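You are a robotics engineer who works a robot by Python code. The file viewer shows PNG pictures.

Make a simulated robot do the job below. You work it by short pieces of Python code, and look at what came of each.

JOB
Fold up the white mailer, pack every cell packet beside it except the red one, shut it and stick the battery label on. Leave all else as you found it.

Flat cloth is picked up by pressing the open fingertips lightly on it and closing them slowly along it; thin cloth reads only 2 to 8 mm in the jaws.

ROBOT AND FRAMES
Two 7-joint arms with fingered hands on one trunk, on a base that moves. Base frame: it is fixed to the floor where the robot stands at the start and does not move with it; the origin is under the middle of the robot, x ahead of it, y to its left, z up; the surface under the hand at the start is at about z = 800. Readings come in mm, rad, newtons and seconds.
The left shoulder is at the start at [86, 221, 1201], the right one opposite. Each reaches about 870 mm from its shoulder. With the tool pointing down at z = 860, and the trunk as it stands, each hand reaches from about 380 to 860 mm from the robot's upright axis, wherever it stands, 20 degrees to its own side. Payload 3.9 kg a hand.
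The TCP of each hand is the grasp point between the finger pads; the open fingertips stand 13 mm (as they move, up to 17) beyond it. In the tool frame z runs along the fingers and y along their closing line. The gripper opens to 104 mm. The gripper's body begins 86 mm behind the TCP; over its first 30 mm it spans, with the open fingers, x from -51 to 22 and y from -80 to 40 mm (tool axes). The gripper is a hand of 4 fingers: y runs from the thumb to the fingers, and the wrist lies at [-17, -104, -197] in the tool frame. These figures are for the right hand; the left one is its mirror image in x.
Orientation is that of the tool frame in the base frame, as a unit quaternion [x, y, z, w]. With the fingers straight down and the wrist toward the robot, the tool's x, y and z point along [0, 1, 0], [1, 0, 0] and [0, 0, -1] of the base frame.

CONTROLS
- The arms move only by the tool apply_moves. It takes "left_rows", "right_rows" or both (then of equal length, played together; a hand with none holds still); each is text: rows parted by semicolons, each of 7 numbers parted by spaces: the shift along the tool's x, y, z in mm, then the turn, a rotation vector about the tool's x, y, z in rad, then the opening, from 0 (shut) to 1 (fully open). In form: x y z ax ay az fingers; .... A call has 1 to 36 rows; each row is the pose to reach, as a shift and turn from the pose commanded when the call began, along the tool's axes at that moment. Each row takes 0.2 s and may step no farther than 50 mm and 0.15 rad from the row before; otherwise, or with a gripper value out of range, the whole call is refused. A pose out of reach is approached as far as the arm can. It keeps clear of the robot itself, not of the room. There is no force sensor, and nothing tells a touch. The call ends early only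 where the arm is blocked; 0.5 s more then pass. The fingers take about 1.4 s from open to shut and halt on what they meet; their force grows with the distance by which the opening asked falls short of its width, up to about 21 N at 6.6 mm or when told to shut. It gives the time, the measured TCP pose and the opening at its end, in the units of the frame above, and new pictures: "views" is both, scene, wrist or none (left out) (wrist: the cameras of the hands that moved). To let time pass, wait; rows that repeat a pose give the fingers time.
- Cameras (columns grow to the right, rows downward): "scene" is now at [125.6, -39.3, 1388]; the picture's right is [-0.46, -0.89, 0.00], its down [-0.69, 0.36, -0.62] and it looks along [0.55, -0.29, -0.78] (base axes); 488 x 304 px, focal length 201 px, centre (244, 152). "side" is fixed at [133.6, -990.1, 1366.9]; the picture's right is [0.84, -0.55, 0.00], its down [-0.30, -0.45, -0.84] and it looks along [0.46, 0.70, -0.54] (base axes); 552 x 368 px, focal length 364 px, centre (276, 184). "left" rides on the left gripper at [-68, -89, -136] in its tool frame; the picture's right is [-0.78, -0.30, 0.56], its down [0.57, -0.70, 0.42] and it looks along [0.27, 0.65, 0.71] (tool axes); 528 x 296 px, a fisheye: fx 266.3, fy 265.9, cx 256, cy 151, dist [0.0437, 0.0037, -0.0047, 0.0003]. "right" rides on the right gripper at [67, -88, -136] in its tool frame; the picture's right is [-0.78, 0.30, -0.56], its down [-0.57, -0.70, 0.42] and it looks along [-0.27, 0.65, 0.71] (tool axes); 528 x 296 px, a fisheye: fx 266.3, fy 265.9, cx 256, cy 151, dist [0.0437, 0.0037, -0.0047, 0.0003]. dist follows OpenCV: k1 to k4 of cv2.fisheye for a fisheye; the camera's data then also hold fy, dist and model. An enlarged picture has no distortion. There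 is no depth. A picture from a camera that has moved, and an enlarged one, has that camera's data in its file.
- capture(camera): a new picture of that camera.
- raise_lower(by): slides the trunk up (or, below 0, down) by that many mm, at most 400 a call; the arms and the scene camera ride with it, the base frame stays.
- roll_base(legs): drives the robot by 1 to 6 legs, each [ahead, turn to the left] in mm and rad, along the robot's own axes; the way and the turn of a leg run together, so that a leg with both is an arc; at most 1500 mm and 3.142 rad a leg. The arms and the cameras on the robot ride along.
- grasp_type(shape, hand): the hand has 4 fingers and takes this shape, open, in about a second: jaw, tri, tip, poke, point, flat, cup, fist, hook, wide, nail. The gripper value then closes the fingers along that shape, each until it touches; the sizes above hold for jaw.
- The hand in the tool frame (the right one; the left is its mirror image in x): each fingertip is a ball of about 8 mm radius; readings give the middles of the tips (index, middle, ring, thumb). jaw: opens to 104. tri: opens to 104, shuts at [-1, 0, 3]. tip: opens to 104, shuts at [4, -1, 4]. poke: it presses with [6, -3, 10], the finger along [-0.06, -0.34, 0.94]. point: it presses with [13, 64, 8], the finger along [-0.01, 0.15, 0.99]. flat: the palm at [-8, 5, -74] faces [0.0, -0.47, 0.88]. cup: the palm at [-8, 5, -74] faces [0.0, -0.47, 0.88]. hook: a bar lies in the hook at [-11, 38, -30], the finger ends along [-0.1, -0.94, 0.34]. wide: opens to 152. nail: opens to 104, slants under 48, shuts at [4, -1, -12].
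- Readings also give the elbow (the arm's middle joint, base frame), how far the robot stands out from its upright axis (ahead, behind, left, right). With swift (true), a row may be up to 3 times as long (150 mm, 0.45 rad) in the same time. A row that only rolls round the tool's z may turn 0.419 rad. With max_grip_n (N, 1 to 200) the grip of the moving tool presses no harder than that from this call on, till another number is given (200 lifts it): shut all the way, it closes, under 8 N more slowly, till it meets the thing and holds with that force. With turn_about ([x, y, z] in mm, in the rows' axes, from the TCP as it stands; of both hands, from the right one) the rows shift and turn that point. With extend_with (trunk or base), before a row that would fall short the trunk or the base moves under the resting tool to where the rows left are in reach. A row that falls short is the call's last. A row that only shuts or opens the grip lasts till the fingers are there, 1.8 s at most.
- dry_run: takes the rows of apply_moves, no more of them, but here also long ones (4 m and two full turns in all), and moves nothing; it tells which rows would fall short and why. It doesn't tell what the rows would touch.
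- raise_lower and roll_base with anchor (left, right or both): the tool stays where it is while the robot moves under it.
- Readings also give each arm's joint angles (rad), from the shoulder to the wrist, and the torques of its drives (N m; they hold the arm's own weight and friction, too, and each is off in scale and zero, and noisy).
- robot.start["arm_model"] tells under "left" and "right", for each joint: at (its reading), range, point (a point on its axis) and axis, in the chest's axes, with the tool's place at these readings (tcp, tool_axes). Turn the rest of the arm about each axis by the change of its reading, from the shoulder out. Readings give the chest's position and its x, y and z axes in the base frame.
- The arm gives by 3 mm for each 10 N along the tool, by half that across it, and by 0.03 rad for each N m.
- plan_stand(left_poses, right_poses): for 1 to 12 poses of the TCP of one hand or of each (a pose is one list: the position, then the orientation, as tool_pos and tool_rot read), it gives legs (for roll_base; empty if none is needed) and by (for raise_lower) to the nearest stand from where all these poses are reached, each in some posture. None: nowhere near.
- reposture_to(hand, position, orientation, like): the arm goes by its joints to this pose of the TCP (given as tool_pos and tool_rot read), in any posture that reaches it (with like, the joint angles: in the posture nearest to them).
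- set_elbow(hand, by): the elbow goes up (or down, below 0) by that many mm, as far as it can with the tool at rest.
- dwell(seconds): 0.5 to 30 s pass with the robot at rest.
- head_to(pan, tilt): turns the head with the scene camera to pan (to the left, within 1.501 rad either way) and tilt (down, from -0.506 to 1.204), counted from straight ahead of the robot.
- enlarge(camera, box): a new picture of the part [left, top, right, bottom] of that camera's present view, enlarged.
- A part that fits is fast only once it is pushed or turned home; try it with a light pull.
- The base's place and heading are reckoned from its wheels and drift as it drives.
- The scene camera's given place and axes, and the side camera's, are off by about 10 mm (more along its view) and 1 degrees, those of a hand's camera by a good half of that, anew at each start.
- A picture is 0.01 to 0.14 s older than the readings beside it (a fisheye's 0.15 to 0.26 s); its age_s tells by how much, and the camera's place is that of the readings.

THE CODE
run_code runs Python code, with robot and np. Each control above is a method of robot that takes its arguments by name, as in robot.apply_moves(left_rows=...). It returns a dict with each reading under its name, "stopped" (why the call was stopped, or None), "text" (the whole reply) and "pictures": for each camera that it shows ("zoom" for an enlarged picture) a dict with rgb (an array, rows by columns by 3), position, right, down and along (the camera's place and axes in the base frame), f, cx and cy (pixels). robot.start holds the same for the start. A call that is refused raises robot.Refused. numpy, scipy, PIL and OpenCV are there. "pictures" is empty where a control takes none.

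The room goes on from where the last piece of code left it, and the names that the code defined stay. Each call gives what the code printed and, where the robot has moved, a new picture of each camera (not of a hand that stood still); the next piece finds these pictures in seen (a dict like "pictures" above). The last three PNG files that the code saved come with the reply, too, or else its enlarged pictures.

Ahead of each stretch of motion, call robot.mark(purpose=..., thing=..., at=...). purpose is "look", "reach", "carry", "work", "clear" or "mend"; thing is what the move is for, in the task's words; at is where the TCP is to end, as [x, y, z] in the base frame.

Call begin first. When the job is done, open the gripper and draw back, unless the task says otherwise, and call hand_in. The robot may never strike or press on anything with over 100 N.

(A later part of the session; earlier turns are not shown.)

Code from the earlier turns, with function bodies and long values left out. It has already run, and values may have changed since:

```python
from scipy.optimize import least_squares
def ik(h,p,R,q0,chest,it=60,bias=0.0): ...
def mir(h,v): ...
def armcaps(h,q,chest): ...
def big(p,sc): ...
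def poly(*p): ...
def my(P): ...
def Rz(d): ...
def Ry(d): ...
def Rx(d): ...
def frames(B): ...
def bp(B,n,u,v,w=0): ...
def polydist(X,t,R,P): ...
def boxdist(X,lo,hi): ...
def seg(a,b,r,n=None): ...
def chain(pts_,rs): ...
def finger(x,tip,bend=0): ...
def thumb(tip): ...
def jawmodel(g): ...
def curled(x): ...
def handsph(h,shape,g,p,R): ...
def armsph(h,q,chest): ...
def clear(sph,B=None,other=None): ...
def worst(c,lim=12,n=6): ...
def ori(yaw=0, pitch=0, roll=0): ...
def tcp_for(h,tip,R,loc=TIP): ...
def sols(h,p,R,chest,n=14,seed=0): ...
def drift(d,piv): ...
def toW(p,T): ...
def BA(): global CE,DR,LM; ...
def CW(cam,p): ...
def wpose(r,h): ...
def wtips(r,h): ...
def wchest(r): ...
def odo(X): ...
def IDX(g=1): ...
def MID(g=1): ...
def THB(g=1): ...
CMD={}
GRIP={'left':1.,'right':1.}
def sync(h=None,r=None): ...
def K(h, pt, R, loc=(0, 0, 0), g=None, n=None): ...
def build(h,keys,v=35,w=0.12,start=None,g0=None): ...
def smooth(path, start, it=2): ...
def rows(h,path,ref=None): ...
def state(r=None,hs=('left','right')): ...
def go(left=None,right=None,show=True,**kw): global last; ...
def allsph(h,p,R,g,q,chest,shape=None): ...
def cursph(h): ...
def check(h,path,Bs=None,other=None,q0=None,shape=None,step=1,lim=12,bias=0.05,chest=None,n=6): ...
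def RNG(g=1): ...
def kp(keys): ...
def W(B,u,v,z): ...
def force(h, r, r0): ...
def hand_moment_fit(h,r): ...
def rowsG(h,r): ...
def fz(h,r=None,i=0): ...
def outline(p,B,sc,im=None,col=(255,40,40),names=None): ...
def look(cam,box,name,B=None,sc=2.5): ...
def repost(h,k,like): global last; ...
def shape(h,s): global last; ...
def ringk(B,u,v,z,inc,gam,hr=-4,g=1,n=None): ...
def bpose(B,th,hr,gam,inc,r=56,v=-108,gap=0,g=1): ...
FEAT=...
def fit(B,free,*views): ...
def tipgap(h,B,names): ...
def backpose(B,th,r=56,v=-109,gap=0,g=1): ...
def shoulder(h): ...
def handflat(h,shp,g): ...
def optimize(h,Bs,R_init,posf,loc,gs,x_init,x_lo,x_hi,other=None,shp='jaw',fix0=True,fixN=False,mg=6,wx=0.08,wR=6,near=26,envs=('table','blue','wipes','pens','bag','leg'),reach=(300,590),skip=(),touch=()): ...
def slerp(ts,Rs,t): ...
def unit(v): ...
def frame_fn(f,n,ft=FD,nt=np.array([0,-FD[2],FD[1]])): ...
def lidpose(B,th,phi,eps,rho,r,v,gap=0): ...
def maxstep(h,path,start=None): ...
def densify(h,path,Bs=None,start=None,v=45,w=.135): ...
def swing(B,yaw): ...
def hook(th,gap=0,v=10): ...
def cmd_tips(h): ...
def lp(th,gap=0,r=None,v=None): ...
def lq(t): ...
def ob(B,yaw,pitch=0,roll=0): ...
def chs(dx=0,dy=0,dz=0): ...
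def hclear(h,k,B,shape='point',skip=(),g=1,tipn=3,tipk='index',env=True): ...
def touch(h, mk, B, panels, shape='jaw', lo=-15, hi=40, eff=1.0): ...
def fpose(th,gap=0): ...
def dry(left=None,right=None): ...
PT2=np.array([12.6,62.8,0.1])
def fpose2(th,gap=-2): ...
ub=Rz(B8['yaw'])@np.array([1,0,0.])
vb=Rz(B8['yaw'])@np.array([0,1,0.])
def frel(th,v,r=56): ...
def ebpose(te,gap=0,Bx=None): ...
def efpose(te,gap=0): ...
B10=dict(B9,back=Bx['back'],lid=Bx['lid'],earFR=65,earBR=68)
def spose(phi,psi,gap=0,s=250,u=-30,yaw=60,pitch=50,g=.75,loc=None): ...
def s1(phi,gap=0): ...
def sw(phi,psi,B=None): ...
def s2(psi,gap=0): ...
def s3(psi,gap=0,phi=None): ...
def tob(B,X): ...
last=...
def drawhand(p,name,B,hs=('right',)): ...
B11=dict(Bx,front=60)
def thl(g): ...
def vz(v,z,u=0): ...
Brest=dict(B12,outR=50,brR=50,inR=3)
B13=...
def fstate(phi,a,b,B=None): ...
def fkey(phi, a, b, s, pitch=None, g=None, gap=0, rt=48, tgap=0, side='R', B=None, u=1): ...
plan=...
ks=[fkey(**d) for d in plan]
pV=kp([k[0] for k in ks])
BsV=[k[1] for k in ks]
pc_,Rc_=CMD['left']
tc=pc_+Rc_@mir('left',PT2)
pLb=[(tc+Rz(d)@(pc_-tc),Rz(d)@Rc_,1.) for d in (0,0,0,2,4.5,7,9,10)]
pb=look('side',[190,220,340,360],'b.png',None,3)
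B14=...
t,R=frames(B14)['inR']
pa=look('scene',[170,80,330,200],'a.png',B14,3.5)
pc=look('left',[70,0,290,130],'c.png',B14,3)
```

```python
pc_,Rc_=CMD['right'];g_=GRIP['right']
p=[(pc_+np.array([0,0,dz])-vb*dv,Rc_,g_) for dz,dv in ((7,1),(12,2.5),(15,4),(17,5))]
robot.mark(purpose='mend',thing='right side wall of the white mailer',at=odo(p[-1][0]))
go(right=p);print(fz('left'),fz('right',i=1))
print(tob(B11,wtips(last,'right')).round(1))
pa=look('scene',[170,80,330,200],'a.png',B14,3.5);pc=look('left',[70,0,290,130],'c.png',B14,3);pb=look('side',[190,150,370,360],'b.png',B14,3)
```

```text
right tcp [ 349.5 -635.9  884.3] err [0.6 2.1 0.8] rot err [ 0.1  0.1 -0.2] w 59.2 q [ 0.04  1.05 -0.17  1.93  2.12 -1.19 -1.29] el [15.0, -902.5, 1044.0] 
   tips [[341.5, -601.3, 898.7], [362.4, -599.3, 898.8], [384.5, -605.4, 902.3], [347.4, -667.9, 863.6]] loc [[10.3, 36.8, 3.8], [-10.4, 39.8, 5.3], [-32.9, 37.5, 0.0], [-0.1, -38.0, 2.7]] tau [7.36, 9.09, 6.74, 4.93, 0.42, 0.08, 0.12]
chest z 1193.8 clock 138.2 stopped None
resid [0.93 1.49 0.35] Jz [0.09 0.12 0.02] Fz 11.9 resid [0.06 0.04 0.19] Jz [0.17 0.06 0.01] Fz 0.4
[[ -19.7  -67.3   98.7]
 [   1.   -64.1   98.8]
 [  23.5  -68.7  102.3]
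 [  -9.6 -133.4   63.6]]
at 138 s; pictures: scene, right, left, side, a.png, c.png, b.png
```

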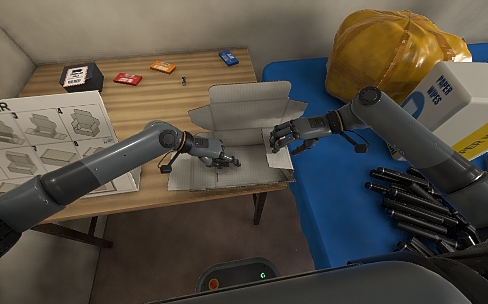

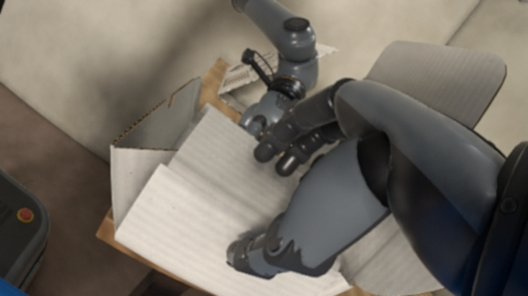

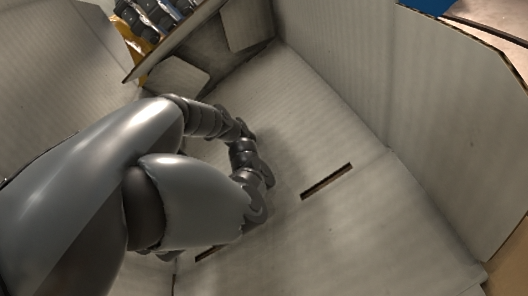

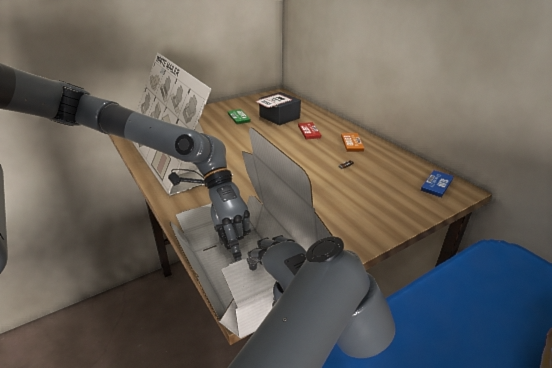

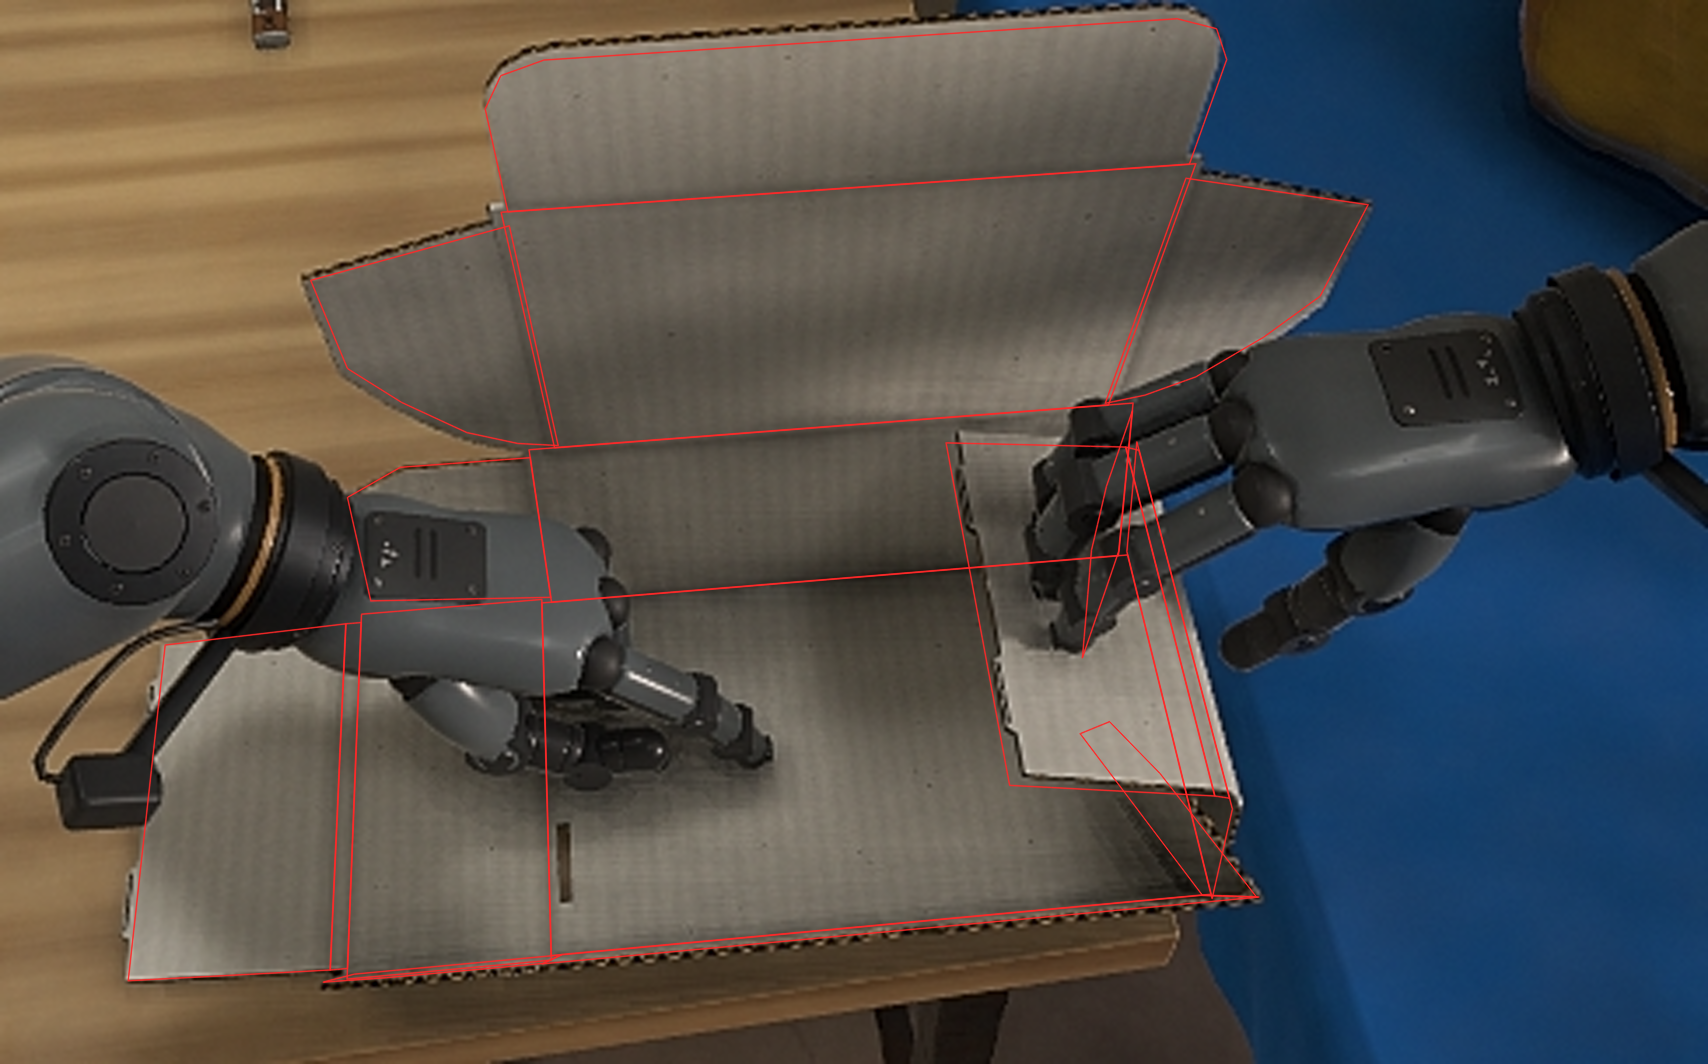

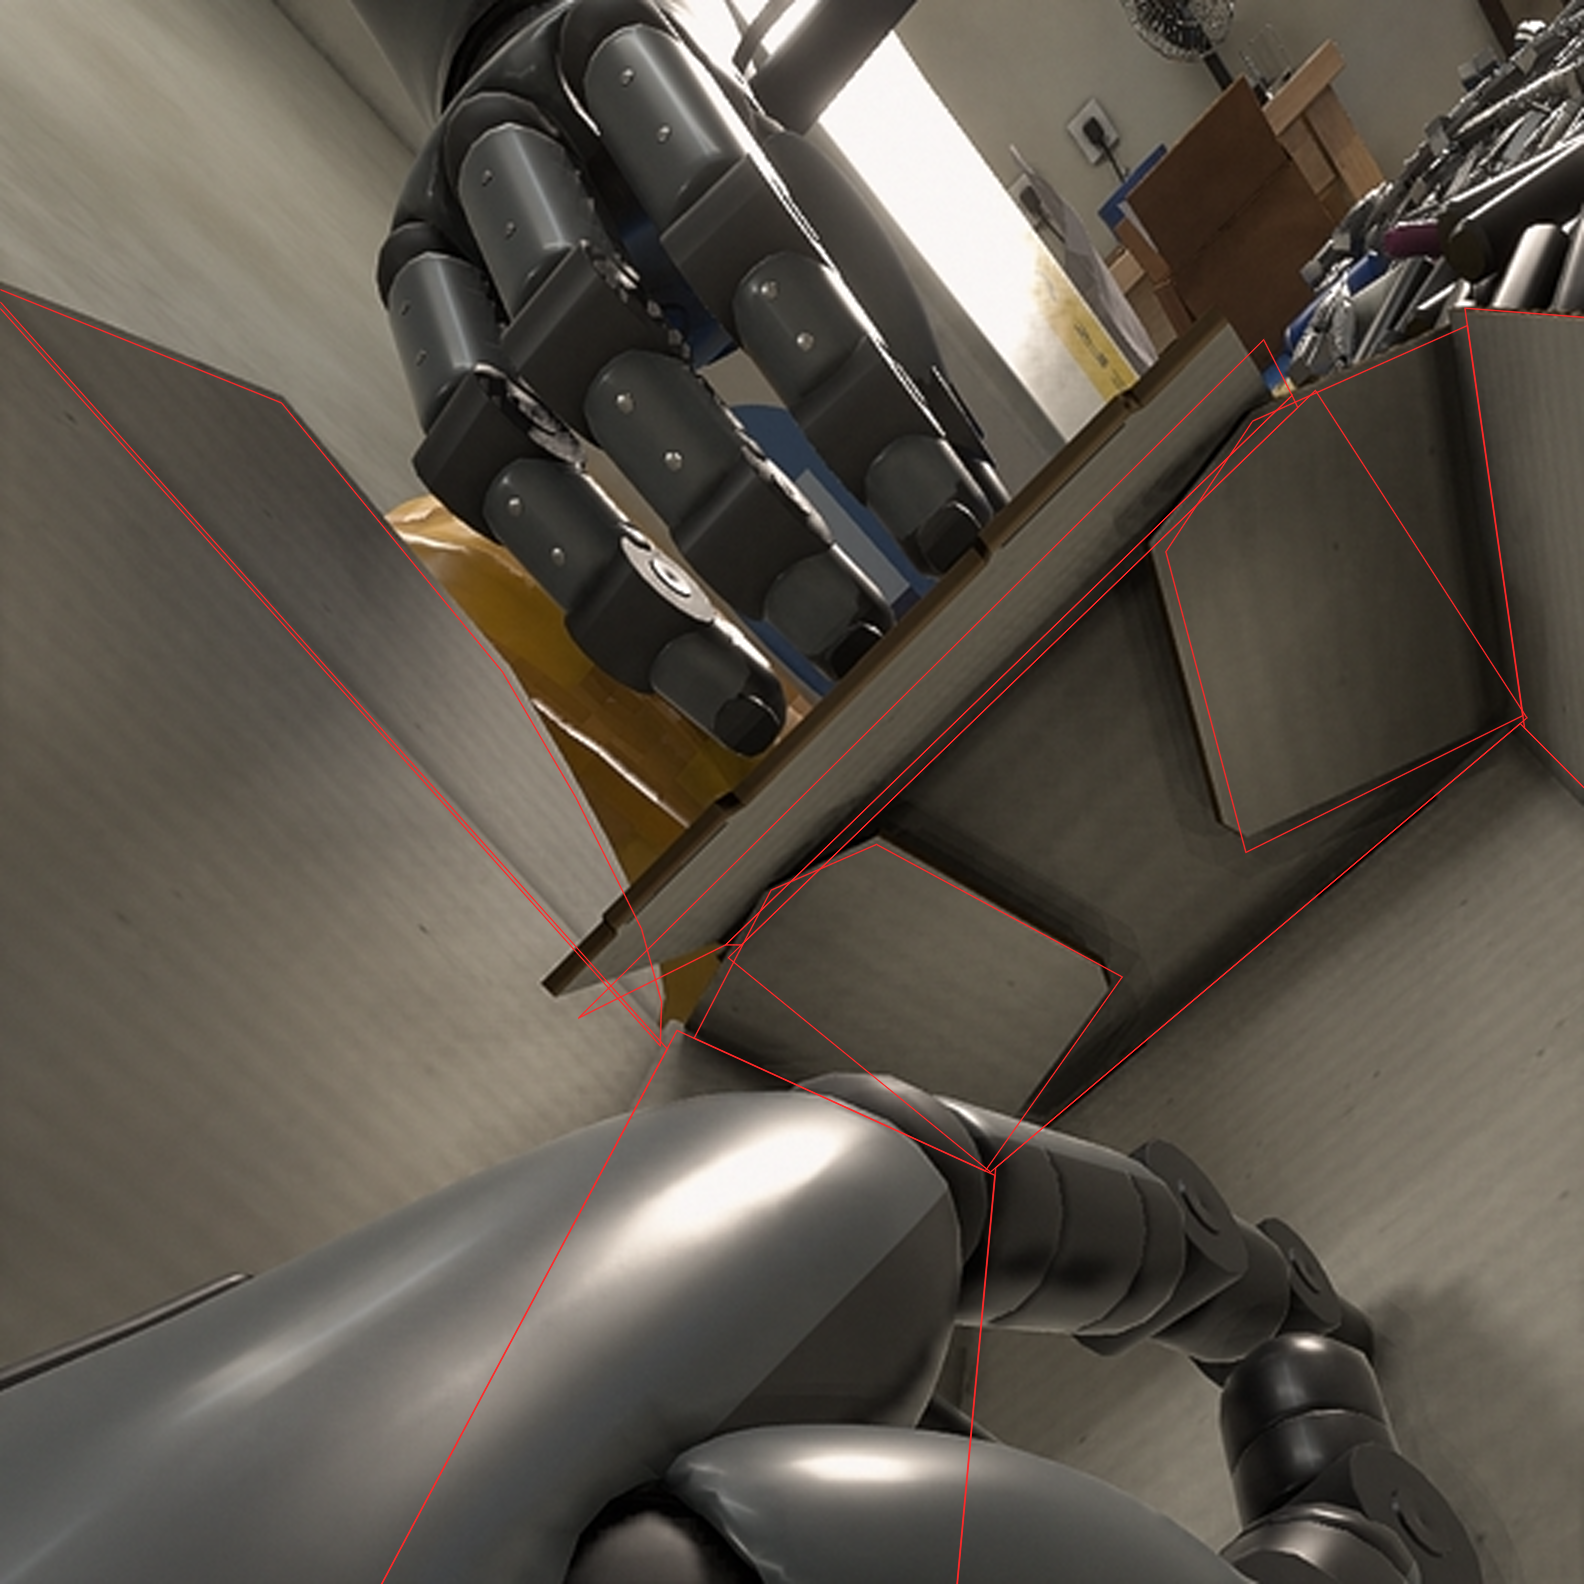

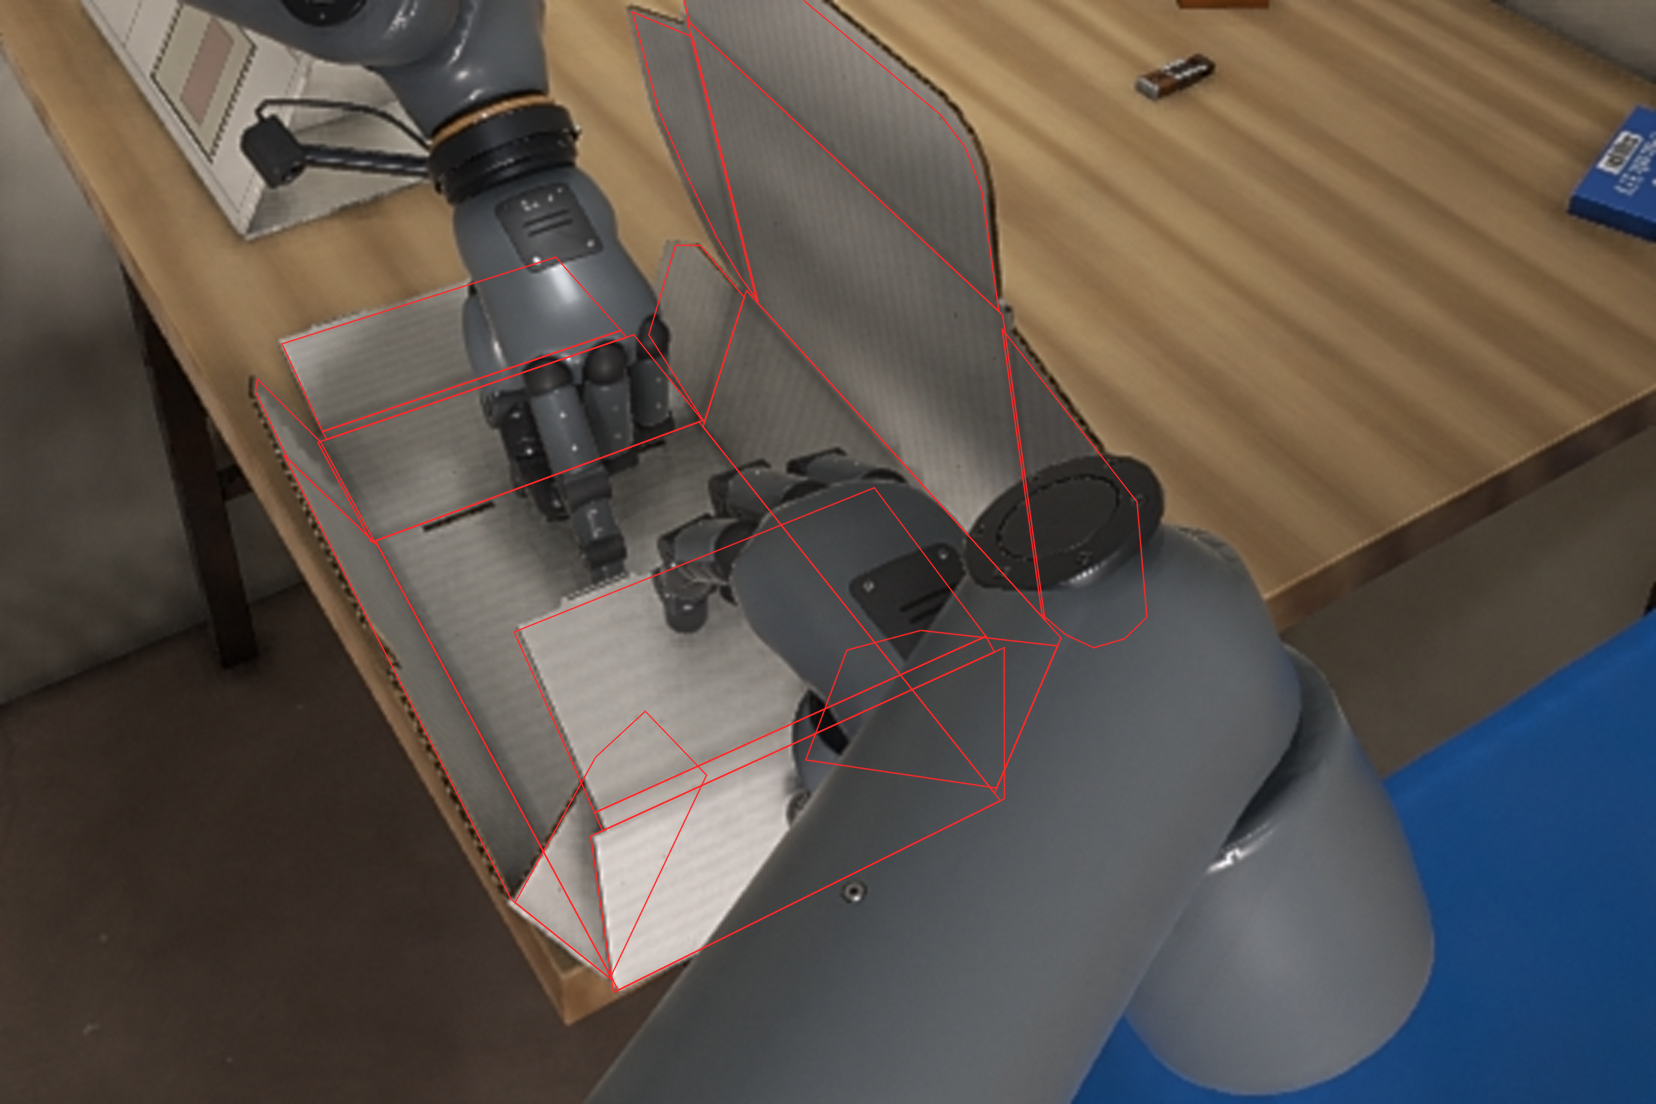

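```python
B15=dict(B14,outR=94,brR=56,inR=8,front=64,back=70,earFR=116,earBR=109)
sR=cursph('right')
for b,l in ((70,30),(80,30),(85,30),(90,30),(90,24)):
    c=clear(sR,dict(B15,back=b,lid=l));print(b,l,[(k,round(v)) for k,v in sorted(c.items(),key=lambda a:a[1]) if k[1] in('lid','dustR','tuck')][:3])
qL=np.array(last['left_joint angles']);ch0=wchest(last)
res=[]
for v in (50,80):
 for yaw in (-90,-100,-112):
  for pitch in (15,30,45):
   for roll in (-30,0):
    cs=[]
    for b in (70,89):
        Bx=dict(B15,back=b,lid=28);k=K('left',bp(Bx,'back',75.3+58,v,-9),ob(B15,yaw,pitch,roll),PT2)
        q,e=ik('left',k['p'],k['R'],qL,ch0,it=50,bias=.05)
        s=allsph('left',k['p'],k['R'],1,q,ch0);X,r=s['index'];s['index']=(X[:-3],r[:-3]);c=clear(s,Bx);cs.append((min(c.values()),e,worst(c,25,3)))
    print(v,yaw,pitch,roll,q.round(1),[(round(a),round(e),w) for a,e,w in cs])
```

```text
70 30 [(('palm', 'dustR'), 40), (('palm', 'lid'), 43), (('ring', 'dustR'), 44)]
80 30 [(('palm', 'dustR'), 10), (('ring', 'dustR'), 14), (('palm', 'lid'), 15)]
85 30 [(('palm', 'dustR'), -5), (('ring', 'dustR'), -1), (('ring', 'lid'), 1)]
90 30 [(('palm', 'dustR'), -16), (('ring', 'lid'), -11), (('ring', 'dustR'), -9)]
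90 24 [(('palm', 'dustR'), -9), (('ring', 'dustR'), -5), (('ring', 'lid'), -3)]
50 -90 15 -30 [ 1.1  0.4 -0.9  0.9  1.9 -1.4 -1.7] [(-6, 0, 'index/back:-6 index/lid:-6 thumb/lid:2'), (-1, 0, 'index/lid:-1 index/back:-1 thumb/lid:6')]
50 -90 15 0 [ 0.8  0.7 -0.9  1.5  1.8 -1.  -1. ] [(-11, 0, 'thumb/back:-11 thumb/lid:-9 thumb/dustL:-9'), (-8, 0, 'thumb/lid:-8 thumb/back:-8 thumb/dustL:-5')]
50 -90 30 -30 [ 1.   0.3 -0.7  0.7  2.  -1.5 -1.9] [(-5, 8, 'index/back:-5 index/lid:-4 thumb/back:4'), (-1, 0, 'index/back:-1 index/lid:-1 thumb/back:6')]
50 -90 30 0 [ 0.7  0.6 -0.7  1.3  2.  -1.1 -1.4] [(-11, 0, 'thumb/earBL:-11 thumb/back:-10 index/lid:-7'), (-9, 0, 'thumb/earBL:-9 thumb/back:-9 thumb/lid:-3')]
50 -90 45 -30 [ 1.   0.1 -0.1  0.5  1.6 -1.7 -2.1] [(-4, 31, 'index/lid:-4 index/back:-4 index/dustL:4'), (-1, 13, 'index/back:-1 index/lid:0 thumb/back:7')]
50 -90 45 0 [ 0.7  0.4 -0.6  1.1  2.2 -1.2 -1.6] [(-14, 0, 'fore/card:-14 thumb/back:-7 index/lid:-7'), (-15, 0, 'fore/card:-15 thumb/earBL:-9 thumb/back:-9')]
50 -100 15 -30 [ 1.3  0.1 -0.6  0.3  1.6 -1.7 -2. ] [(-5, 28, 'index/lid:-5 index/back:-5 thumb/lid:7'), (0, 3, 'index/lid:0 index/back:0 thumb/lid:12')]
50 -100 15 0 [ 0.9  0.6 -0.9  1.3  1.9 -1.2 -1.3] [(-8, 0, 'thumb/lid:-8 thumb/back:-8 index/back:-6'), (-3, 0, 'thumb/lid:-3 thumb/back:-3 index/lid:-1')]
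50 -100 30 -30 [ 1.2  0.1 -0.4  0.2  1.6 -1.7 -2.2] [(-3, 44, 'index/back:-3 index/lid:-3 thumb/back:10'), (1, 24, 'index/back:1 index/lid:1 thumb/back:13')]
50 -100 30 0 [ 0.8  0.5 -0.7  1.   2.1 -1.3 -1.5] [(-4, 0, 'index/back:-4 thumb/back:-4 index/lid:-4'), (-2, 0, 'thumb/back:-2 index/back:-1 index/lid:-1')]
50 -100 45 -30 [ 1.1  0.1 -0.1  0.3  1.6 -1.8 -2.2] [(-2, 67, 'index/back:-2 index/lid:-1 index/dustL:12'), (1, 47, 'index/back:1 index/lid:2 thumb/back:13')]
50 -100 45 0 [ 0.9  0.3 -0.6  0.6  2.2 -1.5 -1.8] [(-3, 14, 'index/lid:-3 index/back:-3 thumb/back:-1'), (-2, 0, 'thumb/back:-2 index/back:-0 index/lid:1')]
50 -112 15 -30 [ 1.4 -0.  -0.6  0.2  1.6 -1.8 -2.2] [(-3, 63, 'index/lid:-3 index/back:-3 thumb/lid:14'), (1, 42, 'index/lid:1 index/back:1 thumb/lid:18')]
50 -112 15 0 [ 1.1  0.4 -0.9  0.9  1.9 -1.4 -1.5] [(-4, 0, 'index/lid:-4 index/back:-4 thumb/lid:-1'), (0, 0, 'index/lid:0 index/back:0 thumb/lid:4')]
50 -112 30 -30 [ 1.3  0.1 -0.4  0.2  1.6 -1.9 -2.2] [(-2, 85, 'index/back:-2 index/lid:-2 thumb/back:16'), (2, 64, 'index/back:2 index/lid:3 thumb/back:20')]
50 -112 30 0 [ 1.1  0.1 -0.3  0.3  1.6 -1.7 -1.9] [(-3, 28, 'index/back:-3 index/lid:-3 thumb/back:3'), (1, 4, 'index/back:1 index/lid:1 thumb/back:5')]
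50 -112 45 -30 [ 1.1  0.1 -0.2  0.3  1.6 -1.9 -2.3] [(0, 110, 'index/back:0 index/lid:1 palm/table:18'), (3, 89, 'index/back:3 index/lid:4 thumb/back:20')]
50 -112 45 0 [ 1.1  0.1 -0.   0.2  1.6 -1.8 -1.9] [(-1, 59, 'index/back:-1 index/lid:-0 thumb/back:6'), (2, 39, 'index/back:2 index/lid:3 thumb/back:6')]
80 -90 15 -30 [ 1.1  0.5 -0.9  1.   1.9 -1.5 -1.7] [(-6, 0, 'index/back:-6 index/lid:-6 index/dustL:1'), (-1, 0, 'index/lid:-1 index/back:-1 thumb/back:6')]
80 -90 15 0 [ 0.8  0.7 -0.9  1.5  1.9 -1.  -1.1] [(-11, 0, 'thumb/earBL:-11 thumb/back:-7 index/back:-7'), (-8, 0, 'thumb/back:-8 thumb/earBL:-8 thumb/dustL:-6')]
80 -90 30 -30 [ 1.   0.4 -0.7  0.7  2.  -1.5 -2. ] [(-5, 7, 'index/back:-5 index/lid:-4 index/dustL:-2'), (-1, 0, 'index/back:-1 index/lid:-1 index/dustL:4')]
80 -90 30 0 [ 0.7  0.6 -0.7  1.3  2.1 -1.1 -1.4] [(-14, 0, 'thumb/earBL:-14 fore/card:-12 thumb/back:-8'), (-13, 0, 'thumb/earBL:-13 thumb/back:-8 fore/card:-8')]
80 -90 45 -30 [ 1.   0.1 -0.   0.4  1.6 -1.8 -2.2] [(-4, 35, 'index/lid:-4 index/back:-4 index/dustL:-3'), (-1, 12, 'index/back:-1 index/lid:0 index/dustL:2')]
80 -90 45 0 [ 0.6  0.5 -0.5  1.   2.2 -1.3 -1.7] [(-38, 0, 'fore/card:-38 thumb/earBL:-7 index/dustL:-7'), (-28, 0, 'fore/card:-28 thumb/earBL:-12 thumb/back:-8')]
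80 -100 15 -30 [ 1.2  0.2 -0.8  0.4  1.8 -1.7 -2. ] [(-5, 24, 'index/lid:-5 index/back:-5 index/dustL:4'), (0, 0, 'index/lid:0 index/back:0 index/dustL:10')]
80 -100 15 0 [ 0.9  0.6 -0.9  1.3  1.9 -1.2 -1.3] [(-8, 0, 'thumb/back:-8 thumb/earBL:-6 index/back:-6'), (-3, 0, 'thumb/back:-3 thumb/earBL:-1 index/lid:-1')]
80 -100 30 -30 [ 1.2  0.1 -0.3  0.3  1.6 -1.8 -2.2] [(-3, 42, 'index/back:-3 index/lid:-3 index/dustL:2'), (1, 21, 'index/back:1 index/lid:1 index/dustL:6')]
80 -100 30 0 [ 0.8  0.5 -0.7  1.   2.1 -1.3 -1.5] [(-7, 0, 'fore/card:-7 thumb/earBL:-5 index/back:-4'), (-11, 0, 'fore/card:-11 thumb/earBL:-3 thumb/back:-2')]
80 -100 45 -30 [ 1.2  0.1 -0.1  0.1  1.6 -1.9 -2.3] [(-2, 66, 'index/back:-2 index/lid:-1 index/dustL:0'), (1, 51, 'index/back:1 index/lid:2 index/dustL:5')]
80 -100 45 0 [ 0.9  0.3 -0.5  0.6  2.2 -1.6 -1.8] [(-3, 15, 'index/lid:-3 index/back:-3 index/dustL:-2'), (-18, 0, 'fore/card:-18 thumb/earBL:-3 thumb/back:-2')]
80 -112 15 -30 [ 1.3  0.  -0.6  0.2  1.6 -1.8 -2.2] [(-3, 58, 'index/lid:-3 index/back:-3 index/dustL:7'), (1, 36, 'index/lid:1 index/back:1 index/dustL:11')]
80 -112 15 0 [ 1.   0.5 -0.9  0.9  2.  -1.4 -1.5] [(-4, 0, 'index/lid:-4 index/back:-4 thumb/back:-1'), (0, 0, 'index/lid:0 index/back:0 thumb/back:4')]
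80 -112 30 -30 [ 1.2  0.1 -0.4  0.3  1.6 -1.9 -2.3] [(-2, 82, 'index/back:-2 index/lid:-2 index/dustL:5'), (2, 60, 'index/back:2 index/lid:3 index/dustL:9')]
80 -112 30 0 [ 1.1  0.2 -0.3  0.3  1.6 -1.7 -1.9] [(-3, 27, 'index/back:-3 index/lid:-3 index/dustL:2'), (1, 3, 'index/back:1 index/lid:1 thumb/earBL:5')]
80 -112 45 -30 [ 1.1  0.1 -0.2  0.3  1.6 -2.  -2.3] [(0, 107, 'index/back:0 index/lid:1 index/dustL:4'), (3, 86, 'index/back:3 index/lid:4 index/dustL:9')]
80 -112 45 0 [ 1.1  0.1 -0.   0.2  1.6 -1.8 -1.9] [(-1, 59, 'index/back:-1 index/lid:-0 index/dustL:2'), (2, 39, 'index/back:2 index/lid:3 thumb/earBL:5')]
at 138 s; pictures: none, as the robot has not moved
```

```python
def two(h,B,tb,fb,floc=IDX,roll=0,x0=(-40,0,.8)):
    # jaw pose with the thumb tip at tb and a finger tip at fb (box frame)
    T,F_=W(B,*tb),W(B,*fb)
    def res(x):
        R=ob(B,x[0],x[1],roll);return R@(mir(h,floc(x[2]))-mir(h,THB(x[2])))-(F_-T)
    s=least_squares(res,x0,x_scale=[50,50,.5]);y,p,g=s.x
    k=K(h,T,ob(B,y,p,roll),THB(g),g=float(g),n=1);k['ypg']=np.round(s.x,2);return k
TB=(24,218)
kb=[two('left',B15,(*TB,z),f) for z,f in ((24,(114,152,72)),(12,(114,151,60)),(3.5,(111,150,53)),(3.5,(102,149,53)),(3.5,(93,148,53)),(3.5,(84,147,53)),(3.5,(77,146,53)))]
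Bk=[dict(B15,back=b,lid=30) for b in (70,70,70,73,81,89,90)]
print([k['ypg'].tolist() for k in kb])
oR=cursph('right')
t0=CMD['left'][0]+CMD['left'][1]@mir('left',PT2)
Rs=kb[0]['R']
pA=build('left',[K('left',t0+[0,0,34],CMD['left'][1],PT2,n=2),K('left',W(B15,15,130,85),ob(B15,-66,15),PT2),K('left',W(B15,62,205,118),Rs,PT2)],v=38,w=.125)
pA=smooth(pA,CMD['left'],1)
print('A');q=check('left',pA,B15,oR,lim=22)
pB_=build('left',[K('left',W(B15,104,182,104),Rs,IDX(kb[0]['g']),g=kb[0]['g']),K('left',W(B15,118,162,88),Rs,IDX(kb[0]['g']),g=kb[0]['g'])],start=pA[-1][:2],g0=1.,v=30)
print('B');q=check('left',[(*pA[-1][:2],1.)]+pB_,B15,oR,q0=q,shape='jaw',lim=22)
print('C');q=check('left',kp(kb),Bk,oR,q0=q,shape='jaw',lim=22)
print(maxstep('left',pA+pB_+kp(kb)));dry(left=pA+pB_+kp(kb))
```

```text
[[-30.04, 24.69, 1.02], [-30.47, 24.57, 1.02], [-31.75, 25.57, 1.01], [-35.0, 26.88, 0.95], [-38.68, 28.22, 0.9], [-42.82, 29.56, 0.86], [-46.49, 30.52, 0.83]]
A
0 [ 381. -430.  804.] [ 0.7  0.8 -1.   1.9  1.6 -0.8 -0.8]  index/base:1 index/table:4 thumb/base:17 thumb/table:20
1 [ 381. -425.  819.] [ 0.7  0.9 -1.   1.9  1.6 -0.8 -0.8]  index/base:17 index/table:20
2 [ 381. -408.  833.] [ 0.6  0.9 -1.   2.   1.5 -0.8 -0.7]  
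3 [ 380. -387.  845.] [ 0.6  1.  -0.9  2.1  1.5 -0.7 -0.6]  
4 [ 380. -366.  857.] [ 0.5  1.1 -0.9  2.1  1.5 -0.7 -0.5]  
5 [ 380. -348.  867.] [ 0.4  1.2 -0.8  2.2  1.4 -0.6 -0.4]  
6 [ 382. -335.  873.] [ 0.4  1.2 -0.8  2.2  1.2 -0.5 -0.2]  
7 [ 385. -325.  877.] [ 0.3  1.2 -0.7  2.3  1.  -0.5 -0. ]  
8 [ 388. -316.  880.] [ 0.1  1.2 -0.7  2.3  0.8 -0.5  0.1]  
9 [ 391. -308.  884.] [ 0.   1.1 -0.6  2.3  0.6 -0.5  0.3]  
10 [ 395. -300.  888.] [-0.1  1.1 -0.5  2.3  0.5 -0.5  0.4]  
11 [ 400. -292.  892.] [-0.1  1.  -0.5  2.3  0.3 -0.6  0.4]  
B
0 [ 400. -292.  892.] [-0.1  1.  -0.5  2.3  0.3 -0.6  0.5]  
1 [ 420. -306.  887.] [-0.   0.9 -0.5  2.2  0.3 -0.6  0.5]  
2 [ 440. -319.  882.] [ 0.1  0.9 -0.6  2.2  0.3 -0.6  0.5]  index/dustL:13
3 [ 453. -340.  866.] [ 0.1  0.8 -0.6  2.1  0.3 -0.6  0.5]  index/dustL:2 index/earBL:22
C
0 [ 449. -350.  850.] [ 0.1  0.7 -0.7  2.1  0.2 -0.6  0.5]  index/dustL:0 index/earBL:6 thumb/inL:11 thumb/table:14 mid/earBL:17 mid/dustL:18
1 [ 449. -350.  838.] [ 0.1  0.7 -0.7  2.   0.2 -0.6  0.5]  thumb/inL:-1 index/earBL:0 thumb/table:2 index/dustL:7 mid/earBL:12 thumb/brL:14
2 [ 447. -351.  830.] [ 0.1  0.7 -0.7  2.   0.2 -0.5  0.4]  thumb/inL:-10 thumb/table:-7 index/earBL:-6 mid/earBL:6 index/dustL:11 thumb/brL:12
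3 [ 443. -351.  830.] [ 0.1  0.8 -0.7  2.   0.3 -0.4  0.4]  thumb/inL:-9 index/earBL:-8 thumb/table:-7 mid/earBL:2 index/dustL:10 thumb/brL:12
4 [ 438. -351.  830.] [ 0.1  0.9 -0.8  2.   0.3 -0.3  0.4]  thumb/inL:-9 index/earBL:-8 thumb/table:-6 mid/earBL:1 index/dustL:9 thumb/brL:12
5 [ 434. -352.  830.] [ 0.2  0.9 -0.8  2.   0.4 -0.2  0.3]  index/earBL:-9 thumb/inL:-9 thumb/table:-6 mid/earBL:2 index/dustL:8 thumb/brL:12
6 [ 431. -352.  830.] [ 0.2  1.  -0.9  2.   0.5 -0.1  0.3]  thumb/inL:-9 index/earBL:-8 thumb/table:-6 mid/earBL:-2 index/dustL:7 thumb/brL:12
(29.2, 0.108)
dry: every row is in reach
at 138 s; pictures: scene, side
```

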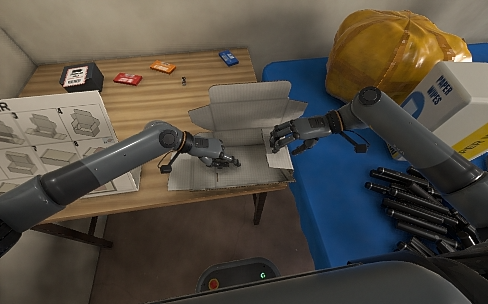

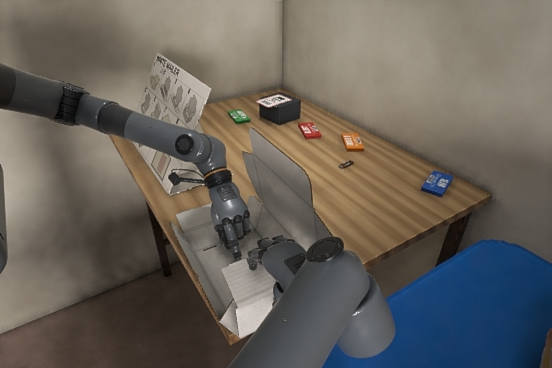

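```python
TB=(36,222)
def bk(u,zt=4,v=153,z=49): return two('left',B15,(*TB,zt),(u,v,z))
us=[]
for b in (70,75,81,86,90):
    gp=touch('left',lambda g:bk(100+g),dict(B15,back=b),['earBL'],lo=-30,hi=30);us.append(100+gp)
print(np.round(us,1))
kb=[bk(us[0]+7,13,156,56),bk(us[0]+4,4)]+[bk(u-d) for u,d in zip(us[1:],(1,2,3,4))]
Bk=[dict(B15,back=b,lid=30) for b in (70,70,75,81,86,90)]
print([k['ypg'].tolist() for k in kb])
Rs=kb[0]['R'];g0=min(1,kb[0]['g'])
pA=build('left',[K('left',t0+[0,0,34],CMD['left'][1],PT2,n=2),K('left',W(B15,15,135,80),ob(B15,-66,15),PT2),K('left',W(B15,75,212,105),Rs,PT2)],v=38,w=.125)
pA=smooth(pA,CMD['left'],1)
print('A');q=check('left',pA,B15,oR,lim=18)
pB_=build('left',[K('left',W(B15,108,198,90),Rs,IDX(g0),g=g0),K('left',W(B15,us[0]+10,172,70),Rs,IDX(g0),g=g0)],start=pA[-1][:2],g0=1.,v=36)
print('B');q=check('left',[(*pA[-1][:2],1.)]+pB_,B15,oR,q0=q,shape='jaw',lim=22)
pC=[(p,R,min(1,g)) for p,R,g in kp(kb)]
print('C');q=check('left',pC,Bk,oR,q0=q,shape='jaw',lim=22)
print(maxstep('left',pA+pB_+pC));dry(left=pA+pB_+pC)
```

```text
[117.4 112.3 106.3 100.8  95.9]
[[-30.54, 22.71, 0.99], [-32.7, 23.71, 0.99], [-36.0, 25.25, 0.92], [-38.56, 26.36, 0.87], [-41.23, 27.43, 0.83], [-43.87, 28.42, 0.8]]
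A
0 [ 381. -430.  804.] [ 0.7  0.8 -1.   1.9  1.6 -0.8 -0.8]  index/base:1 index/table:4 thumb/base:17
1 [ 381. -424.  819.] [ 0.7  0.9 -1.   1.9  1.6 -0.8 -0.8]  index/base:17
2 [ 381. -407.  832.] [ 0.6  0.9 -1.   2.   1.5 -0.8 -0.7]  
3 [ 380. -384.  842.] [ 0.6  1.  -0.9  2.1  1.5 -0.7 -0.6]  
4 [ 380. -362.  853.] [ 0.5  1.1 -0.9  2.1  1.5 -0.7 -0.5]  
5 [ 381. -343.  862.] [ 0.4  1.2 -0.8  2.2  1.4 -0.6 -0.4]  
6 [ 384. -330.  867.] [ 0.4  1.2 -0.8  2.2  1.3 -0.5 -0.3]  
7 [ 389. -320.  870.] [ 0.3  1.2 -0.8  2.3  1.1 -0.5 -0.1]  
8 [ 395. -310.  872.] [ 0.2  1.2 -0.7  2.3  0.9 -0.5  0.1]  
9 [ 400. -302.  875.] [ 0.1  1.2 -0.6  2.3  0.7 -0.5  0.2]  
10 [ 406. -293.  878.] [-0.   1.1 -0.6  2.3  0.6 -0.5  0.3]  
11 [ 413. -285.  881.] [-0.1  1.  -0.5  2.3  0.4 -0.6  0.4]  
B
0 [ 413. -285.  881.] [-0.1  1.  -0.5  2.3  0.4 -0.6  0.4]  
1 [ 430. -294.  876.] [ 0.   1.  -0.6  2.2  0.4 -0.6  0.4]  
2 [ 446. -303.  871.] [ 0.1  0.9 -0.6  2.1  0.4 -0.6  0.4]  
3 [ 455. -317.  861.] [ 0.1  0.9 -0.6  2.1  0.4 -0.6  0.4]  index/earBL:22
4 [ 464. -331.  851.] [ 0.1  0.8 -0.7  2.   0.3 -0.6  0.4]  thumb/inL:14 thumb/table:17 index/dustL:18 index/earBL:18
C
0 [ 460. -346.  837.] [ 0.1  0.7 -0.7  2.   0.3 -0.6  0.4]  thumb/inL:-0 thumb/table:3 index/earBL:7 index/dustL:10 palm/dustL:18 thumb/brL:18
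1 [ 459. -348.  829.] [ 0.1  0.8 -0.7  2.   0.3 -0.5  0.4]  thumb/inL:-9 thumb/table:-6 index/earBL:1 index/dustL:13 mid/earBL:15 thumb/brL:16
2 [ 454. -348.  829.] [ 0.1  0.8 -0.7  2.   0.4 -0.4  0.4]  thumb/inL:-9 thumb/table:-6 index/earBL:-2 mid/earBL:12 index/dustL:13 thumb/brL:16
3 [ 450. -348.  829.] [ 0.2  0.9 -0.8  2.   0.4 -0.4  0.3]  thumb/inL:-9 thumb/table:-6 index/earBL:-2 mid/earBL:12 index/dustL:14 thumb/brL:16
4 [ 447. -348.  829.] [ 0.2  0.9 -0.8  2.   0.5 -0.3  0.3]  thumb/inL:-9 thumb/table:-6 index/earBL:-3 mid/earBL:12 index/dustL:15 thumb/brL:16
5 [ 444. -348.  829.] [ 0.2  1.  -0.8  2.   0.6 -0.2  0.3]  thumb/inL:-9 thumb/table:-6 index/earBL:-4 mid/earBL:11 thumb/brL:16 index/dustL:16
(25.2, 0.105)
dry: every row is in reach
at 138 s; pictures: scene, side
```

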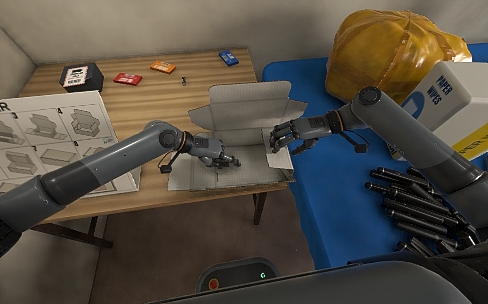

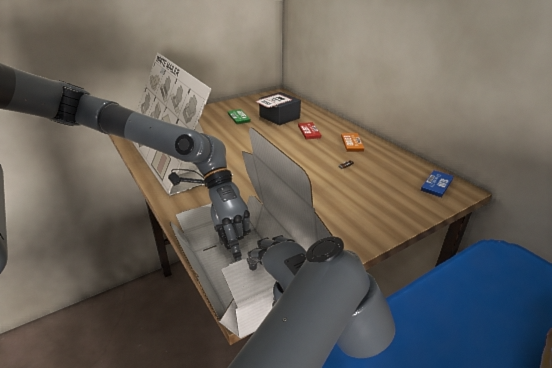

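```python
pc_,Rc_=CMD['right'];g_=GRIP['right']
pRr=[(pc_-ub*d,Rc_,g_) for d in (7,14)]
pl0=[(CMD['left'][0]+[0,0,2],CMD['left'][1],1.),(CMD['left'][0]+[0,0,6],CMD['left'][1],1.)]
robot.mark(purpose='reach',thing='back wall of the white mailer',at=odo(pC[1][0]))
go(left=pl0+pA,right=pRr)
shape('left','jaw')
print(fz('right',i=1))
pa=look('scene',[170,80,330,200],'a.png',B15,3.5);pb=look('side',[150,130,370,360],'b.png',B15,3)
```

```text
left tcp [ 409.9 -284.8  882.5] err [-2.8  0.7  1.7] rot err [-0.3  0.1  0.2] w 95.9 q [-0.08  0.98 -0.5   2.27  0.4  -0.57  0.42] el [-3.0, 29.1, 1020.1] 
   tips [[449.5, -327.8, 906.5], [392.6, -260.1, 931.4], [399.3, -240.6, 934.7], [414.3, -309.3, 918.8]] loc [[-13.7, 61.7, 0.0], [10.7, -6.9, -56.0], [30.6, -10.5, -61.2], [-18.0, 30.0, -26.7]] tau [7.06, 3.73, 6.46, 7.75, -0.92, 1.11, 0.24]
right tcp [ 337.2 -635.9  884.4] err [2.2 1.3 0.9] rot err [ 0.2  0.1 -0.2] w 58.2 q [-0.01  1.06 -0.14  1.98  2.13 -1.17 -1.29] el [3.2, -905.2, 1051.6] 
   tips [[329.2, -601.2, 898.9], [350.2, -602.3, 898.6], [372.2, -605.3, 902.5], [335.1, -667.8, 863.6]] loc [[10.3, 36.8, 3.8], [-10.7, 37.0, 4.2], [-32.9, 37.5, 0.0], [-0.1, -38.0, 2.7]] tau [5.44, 9.24, 6.45, 4.25, 0.05, -0.02, 0.04]
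chest z 1194.1 clock 141.5 stopped None
resid [0.3  0.08 0.24] Jz [0.17 0.06 0.  ] Fz 1.8
at 143 s; pictures: scene, right, left, side, a.png, b.png
```

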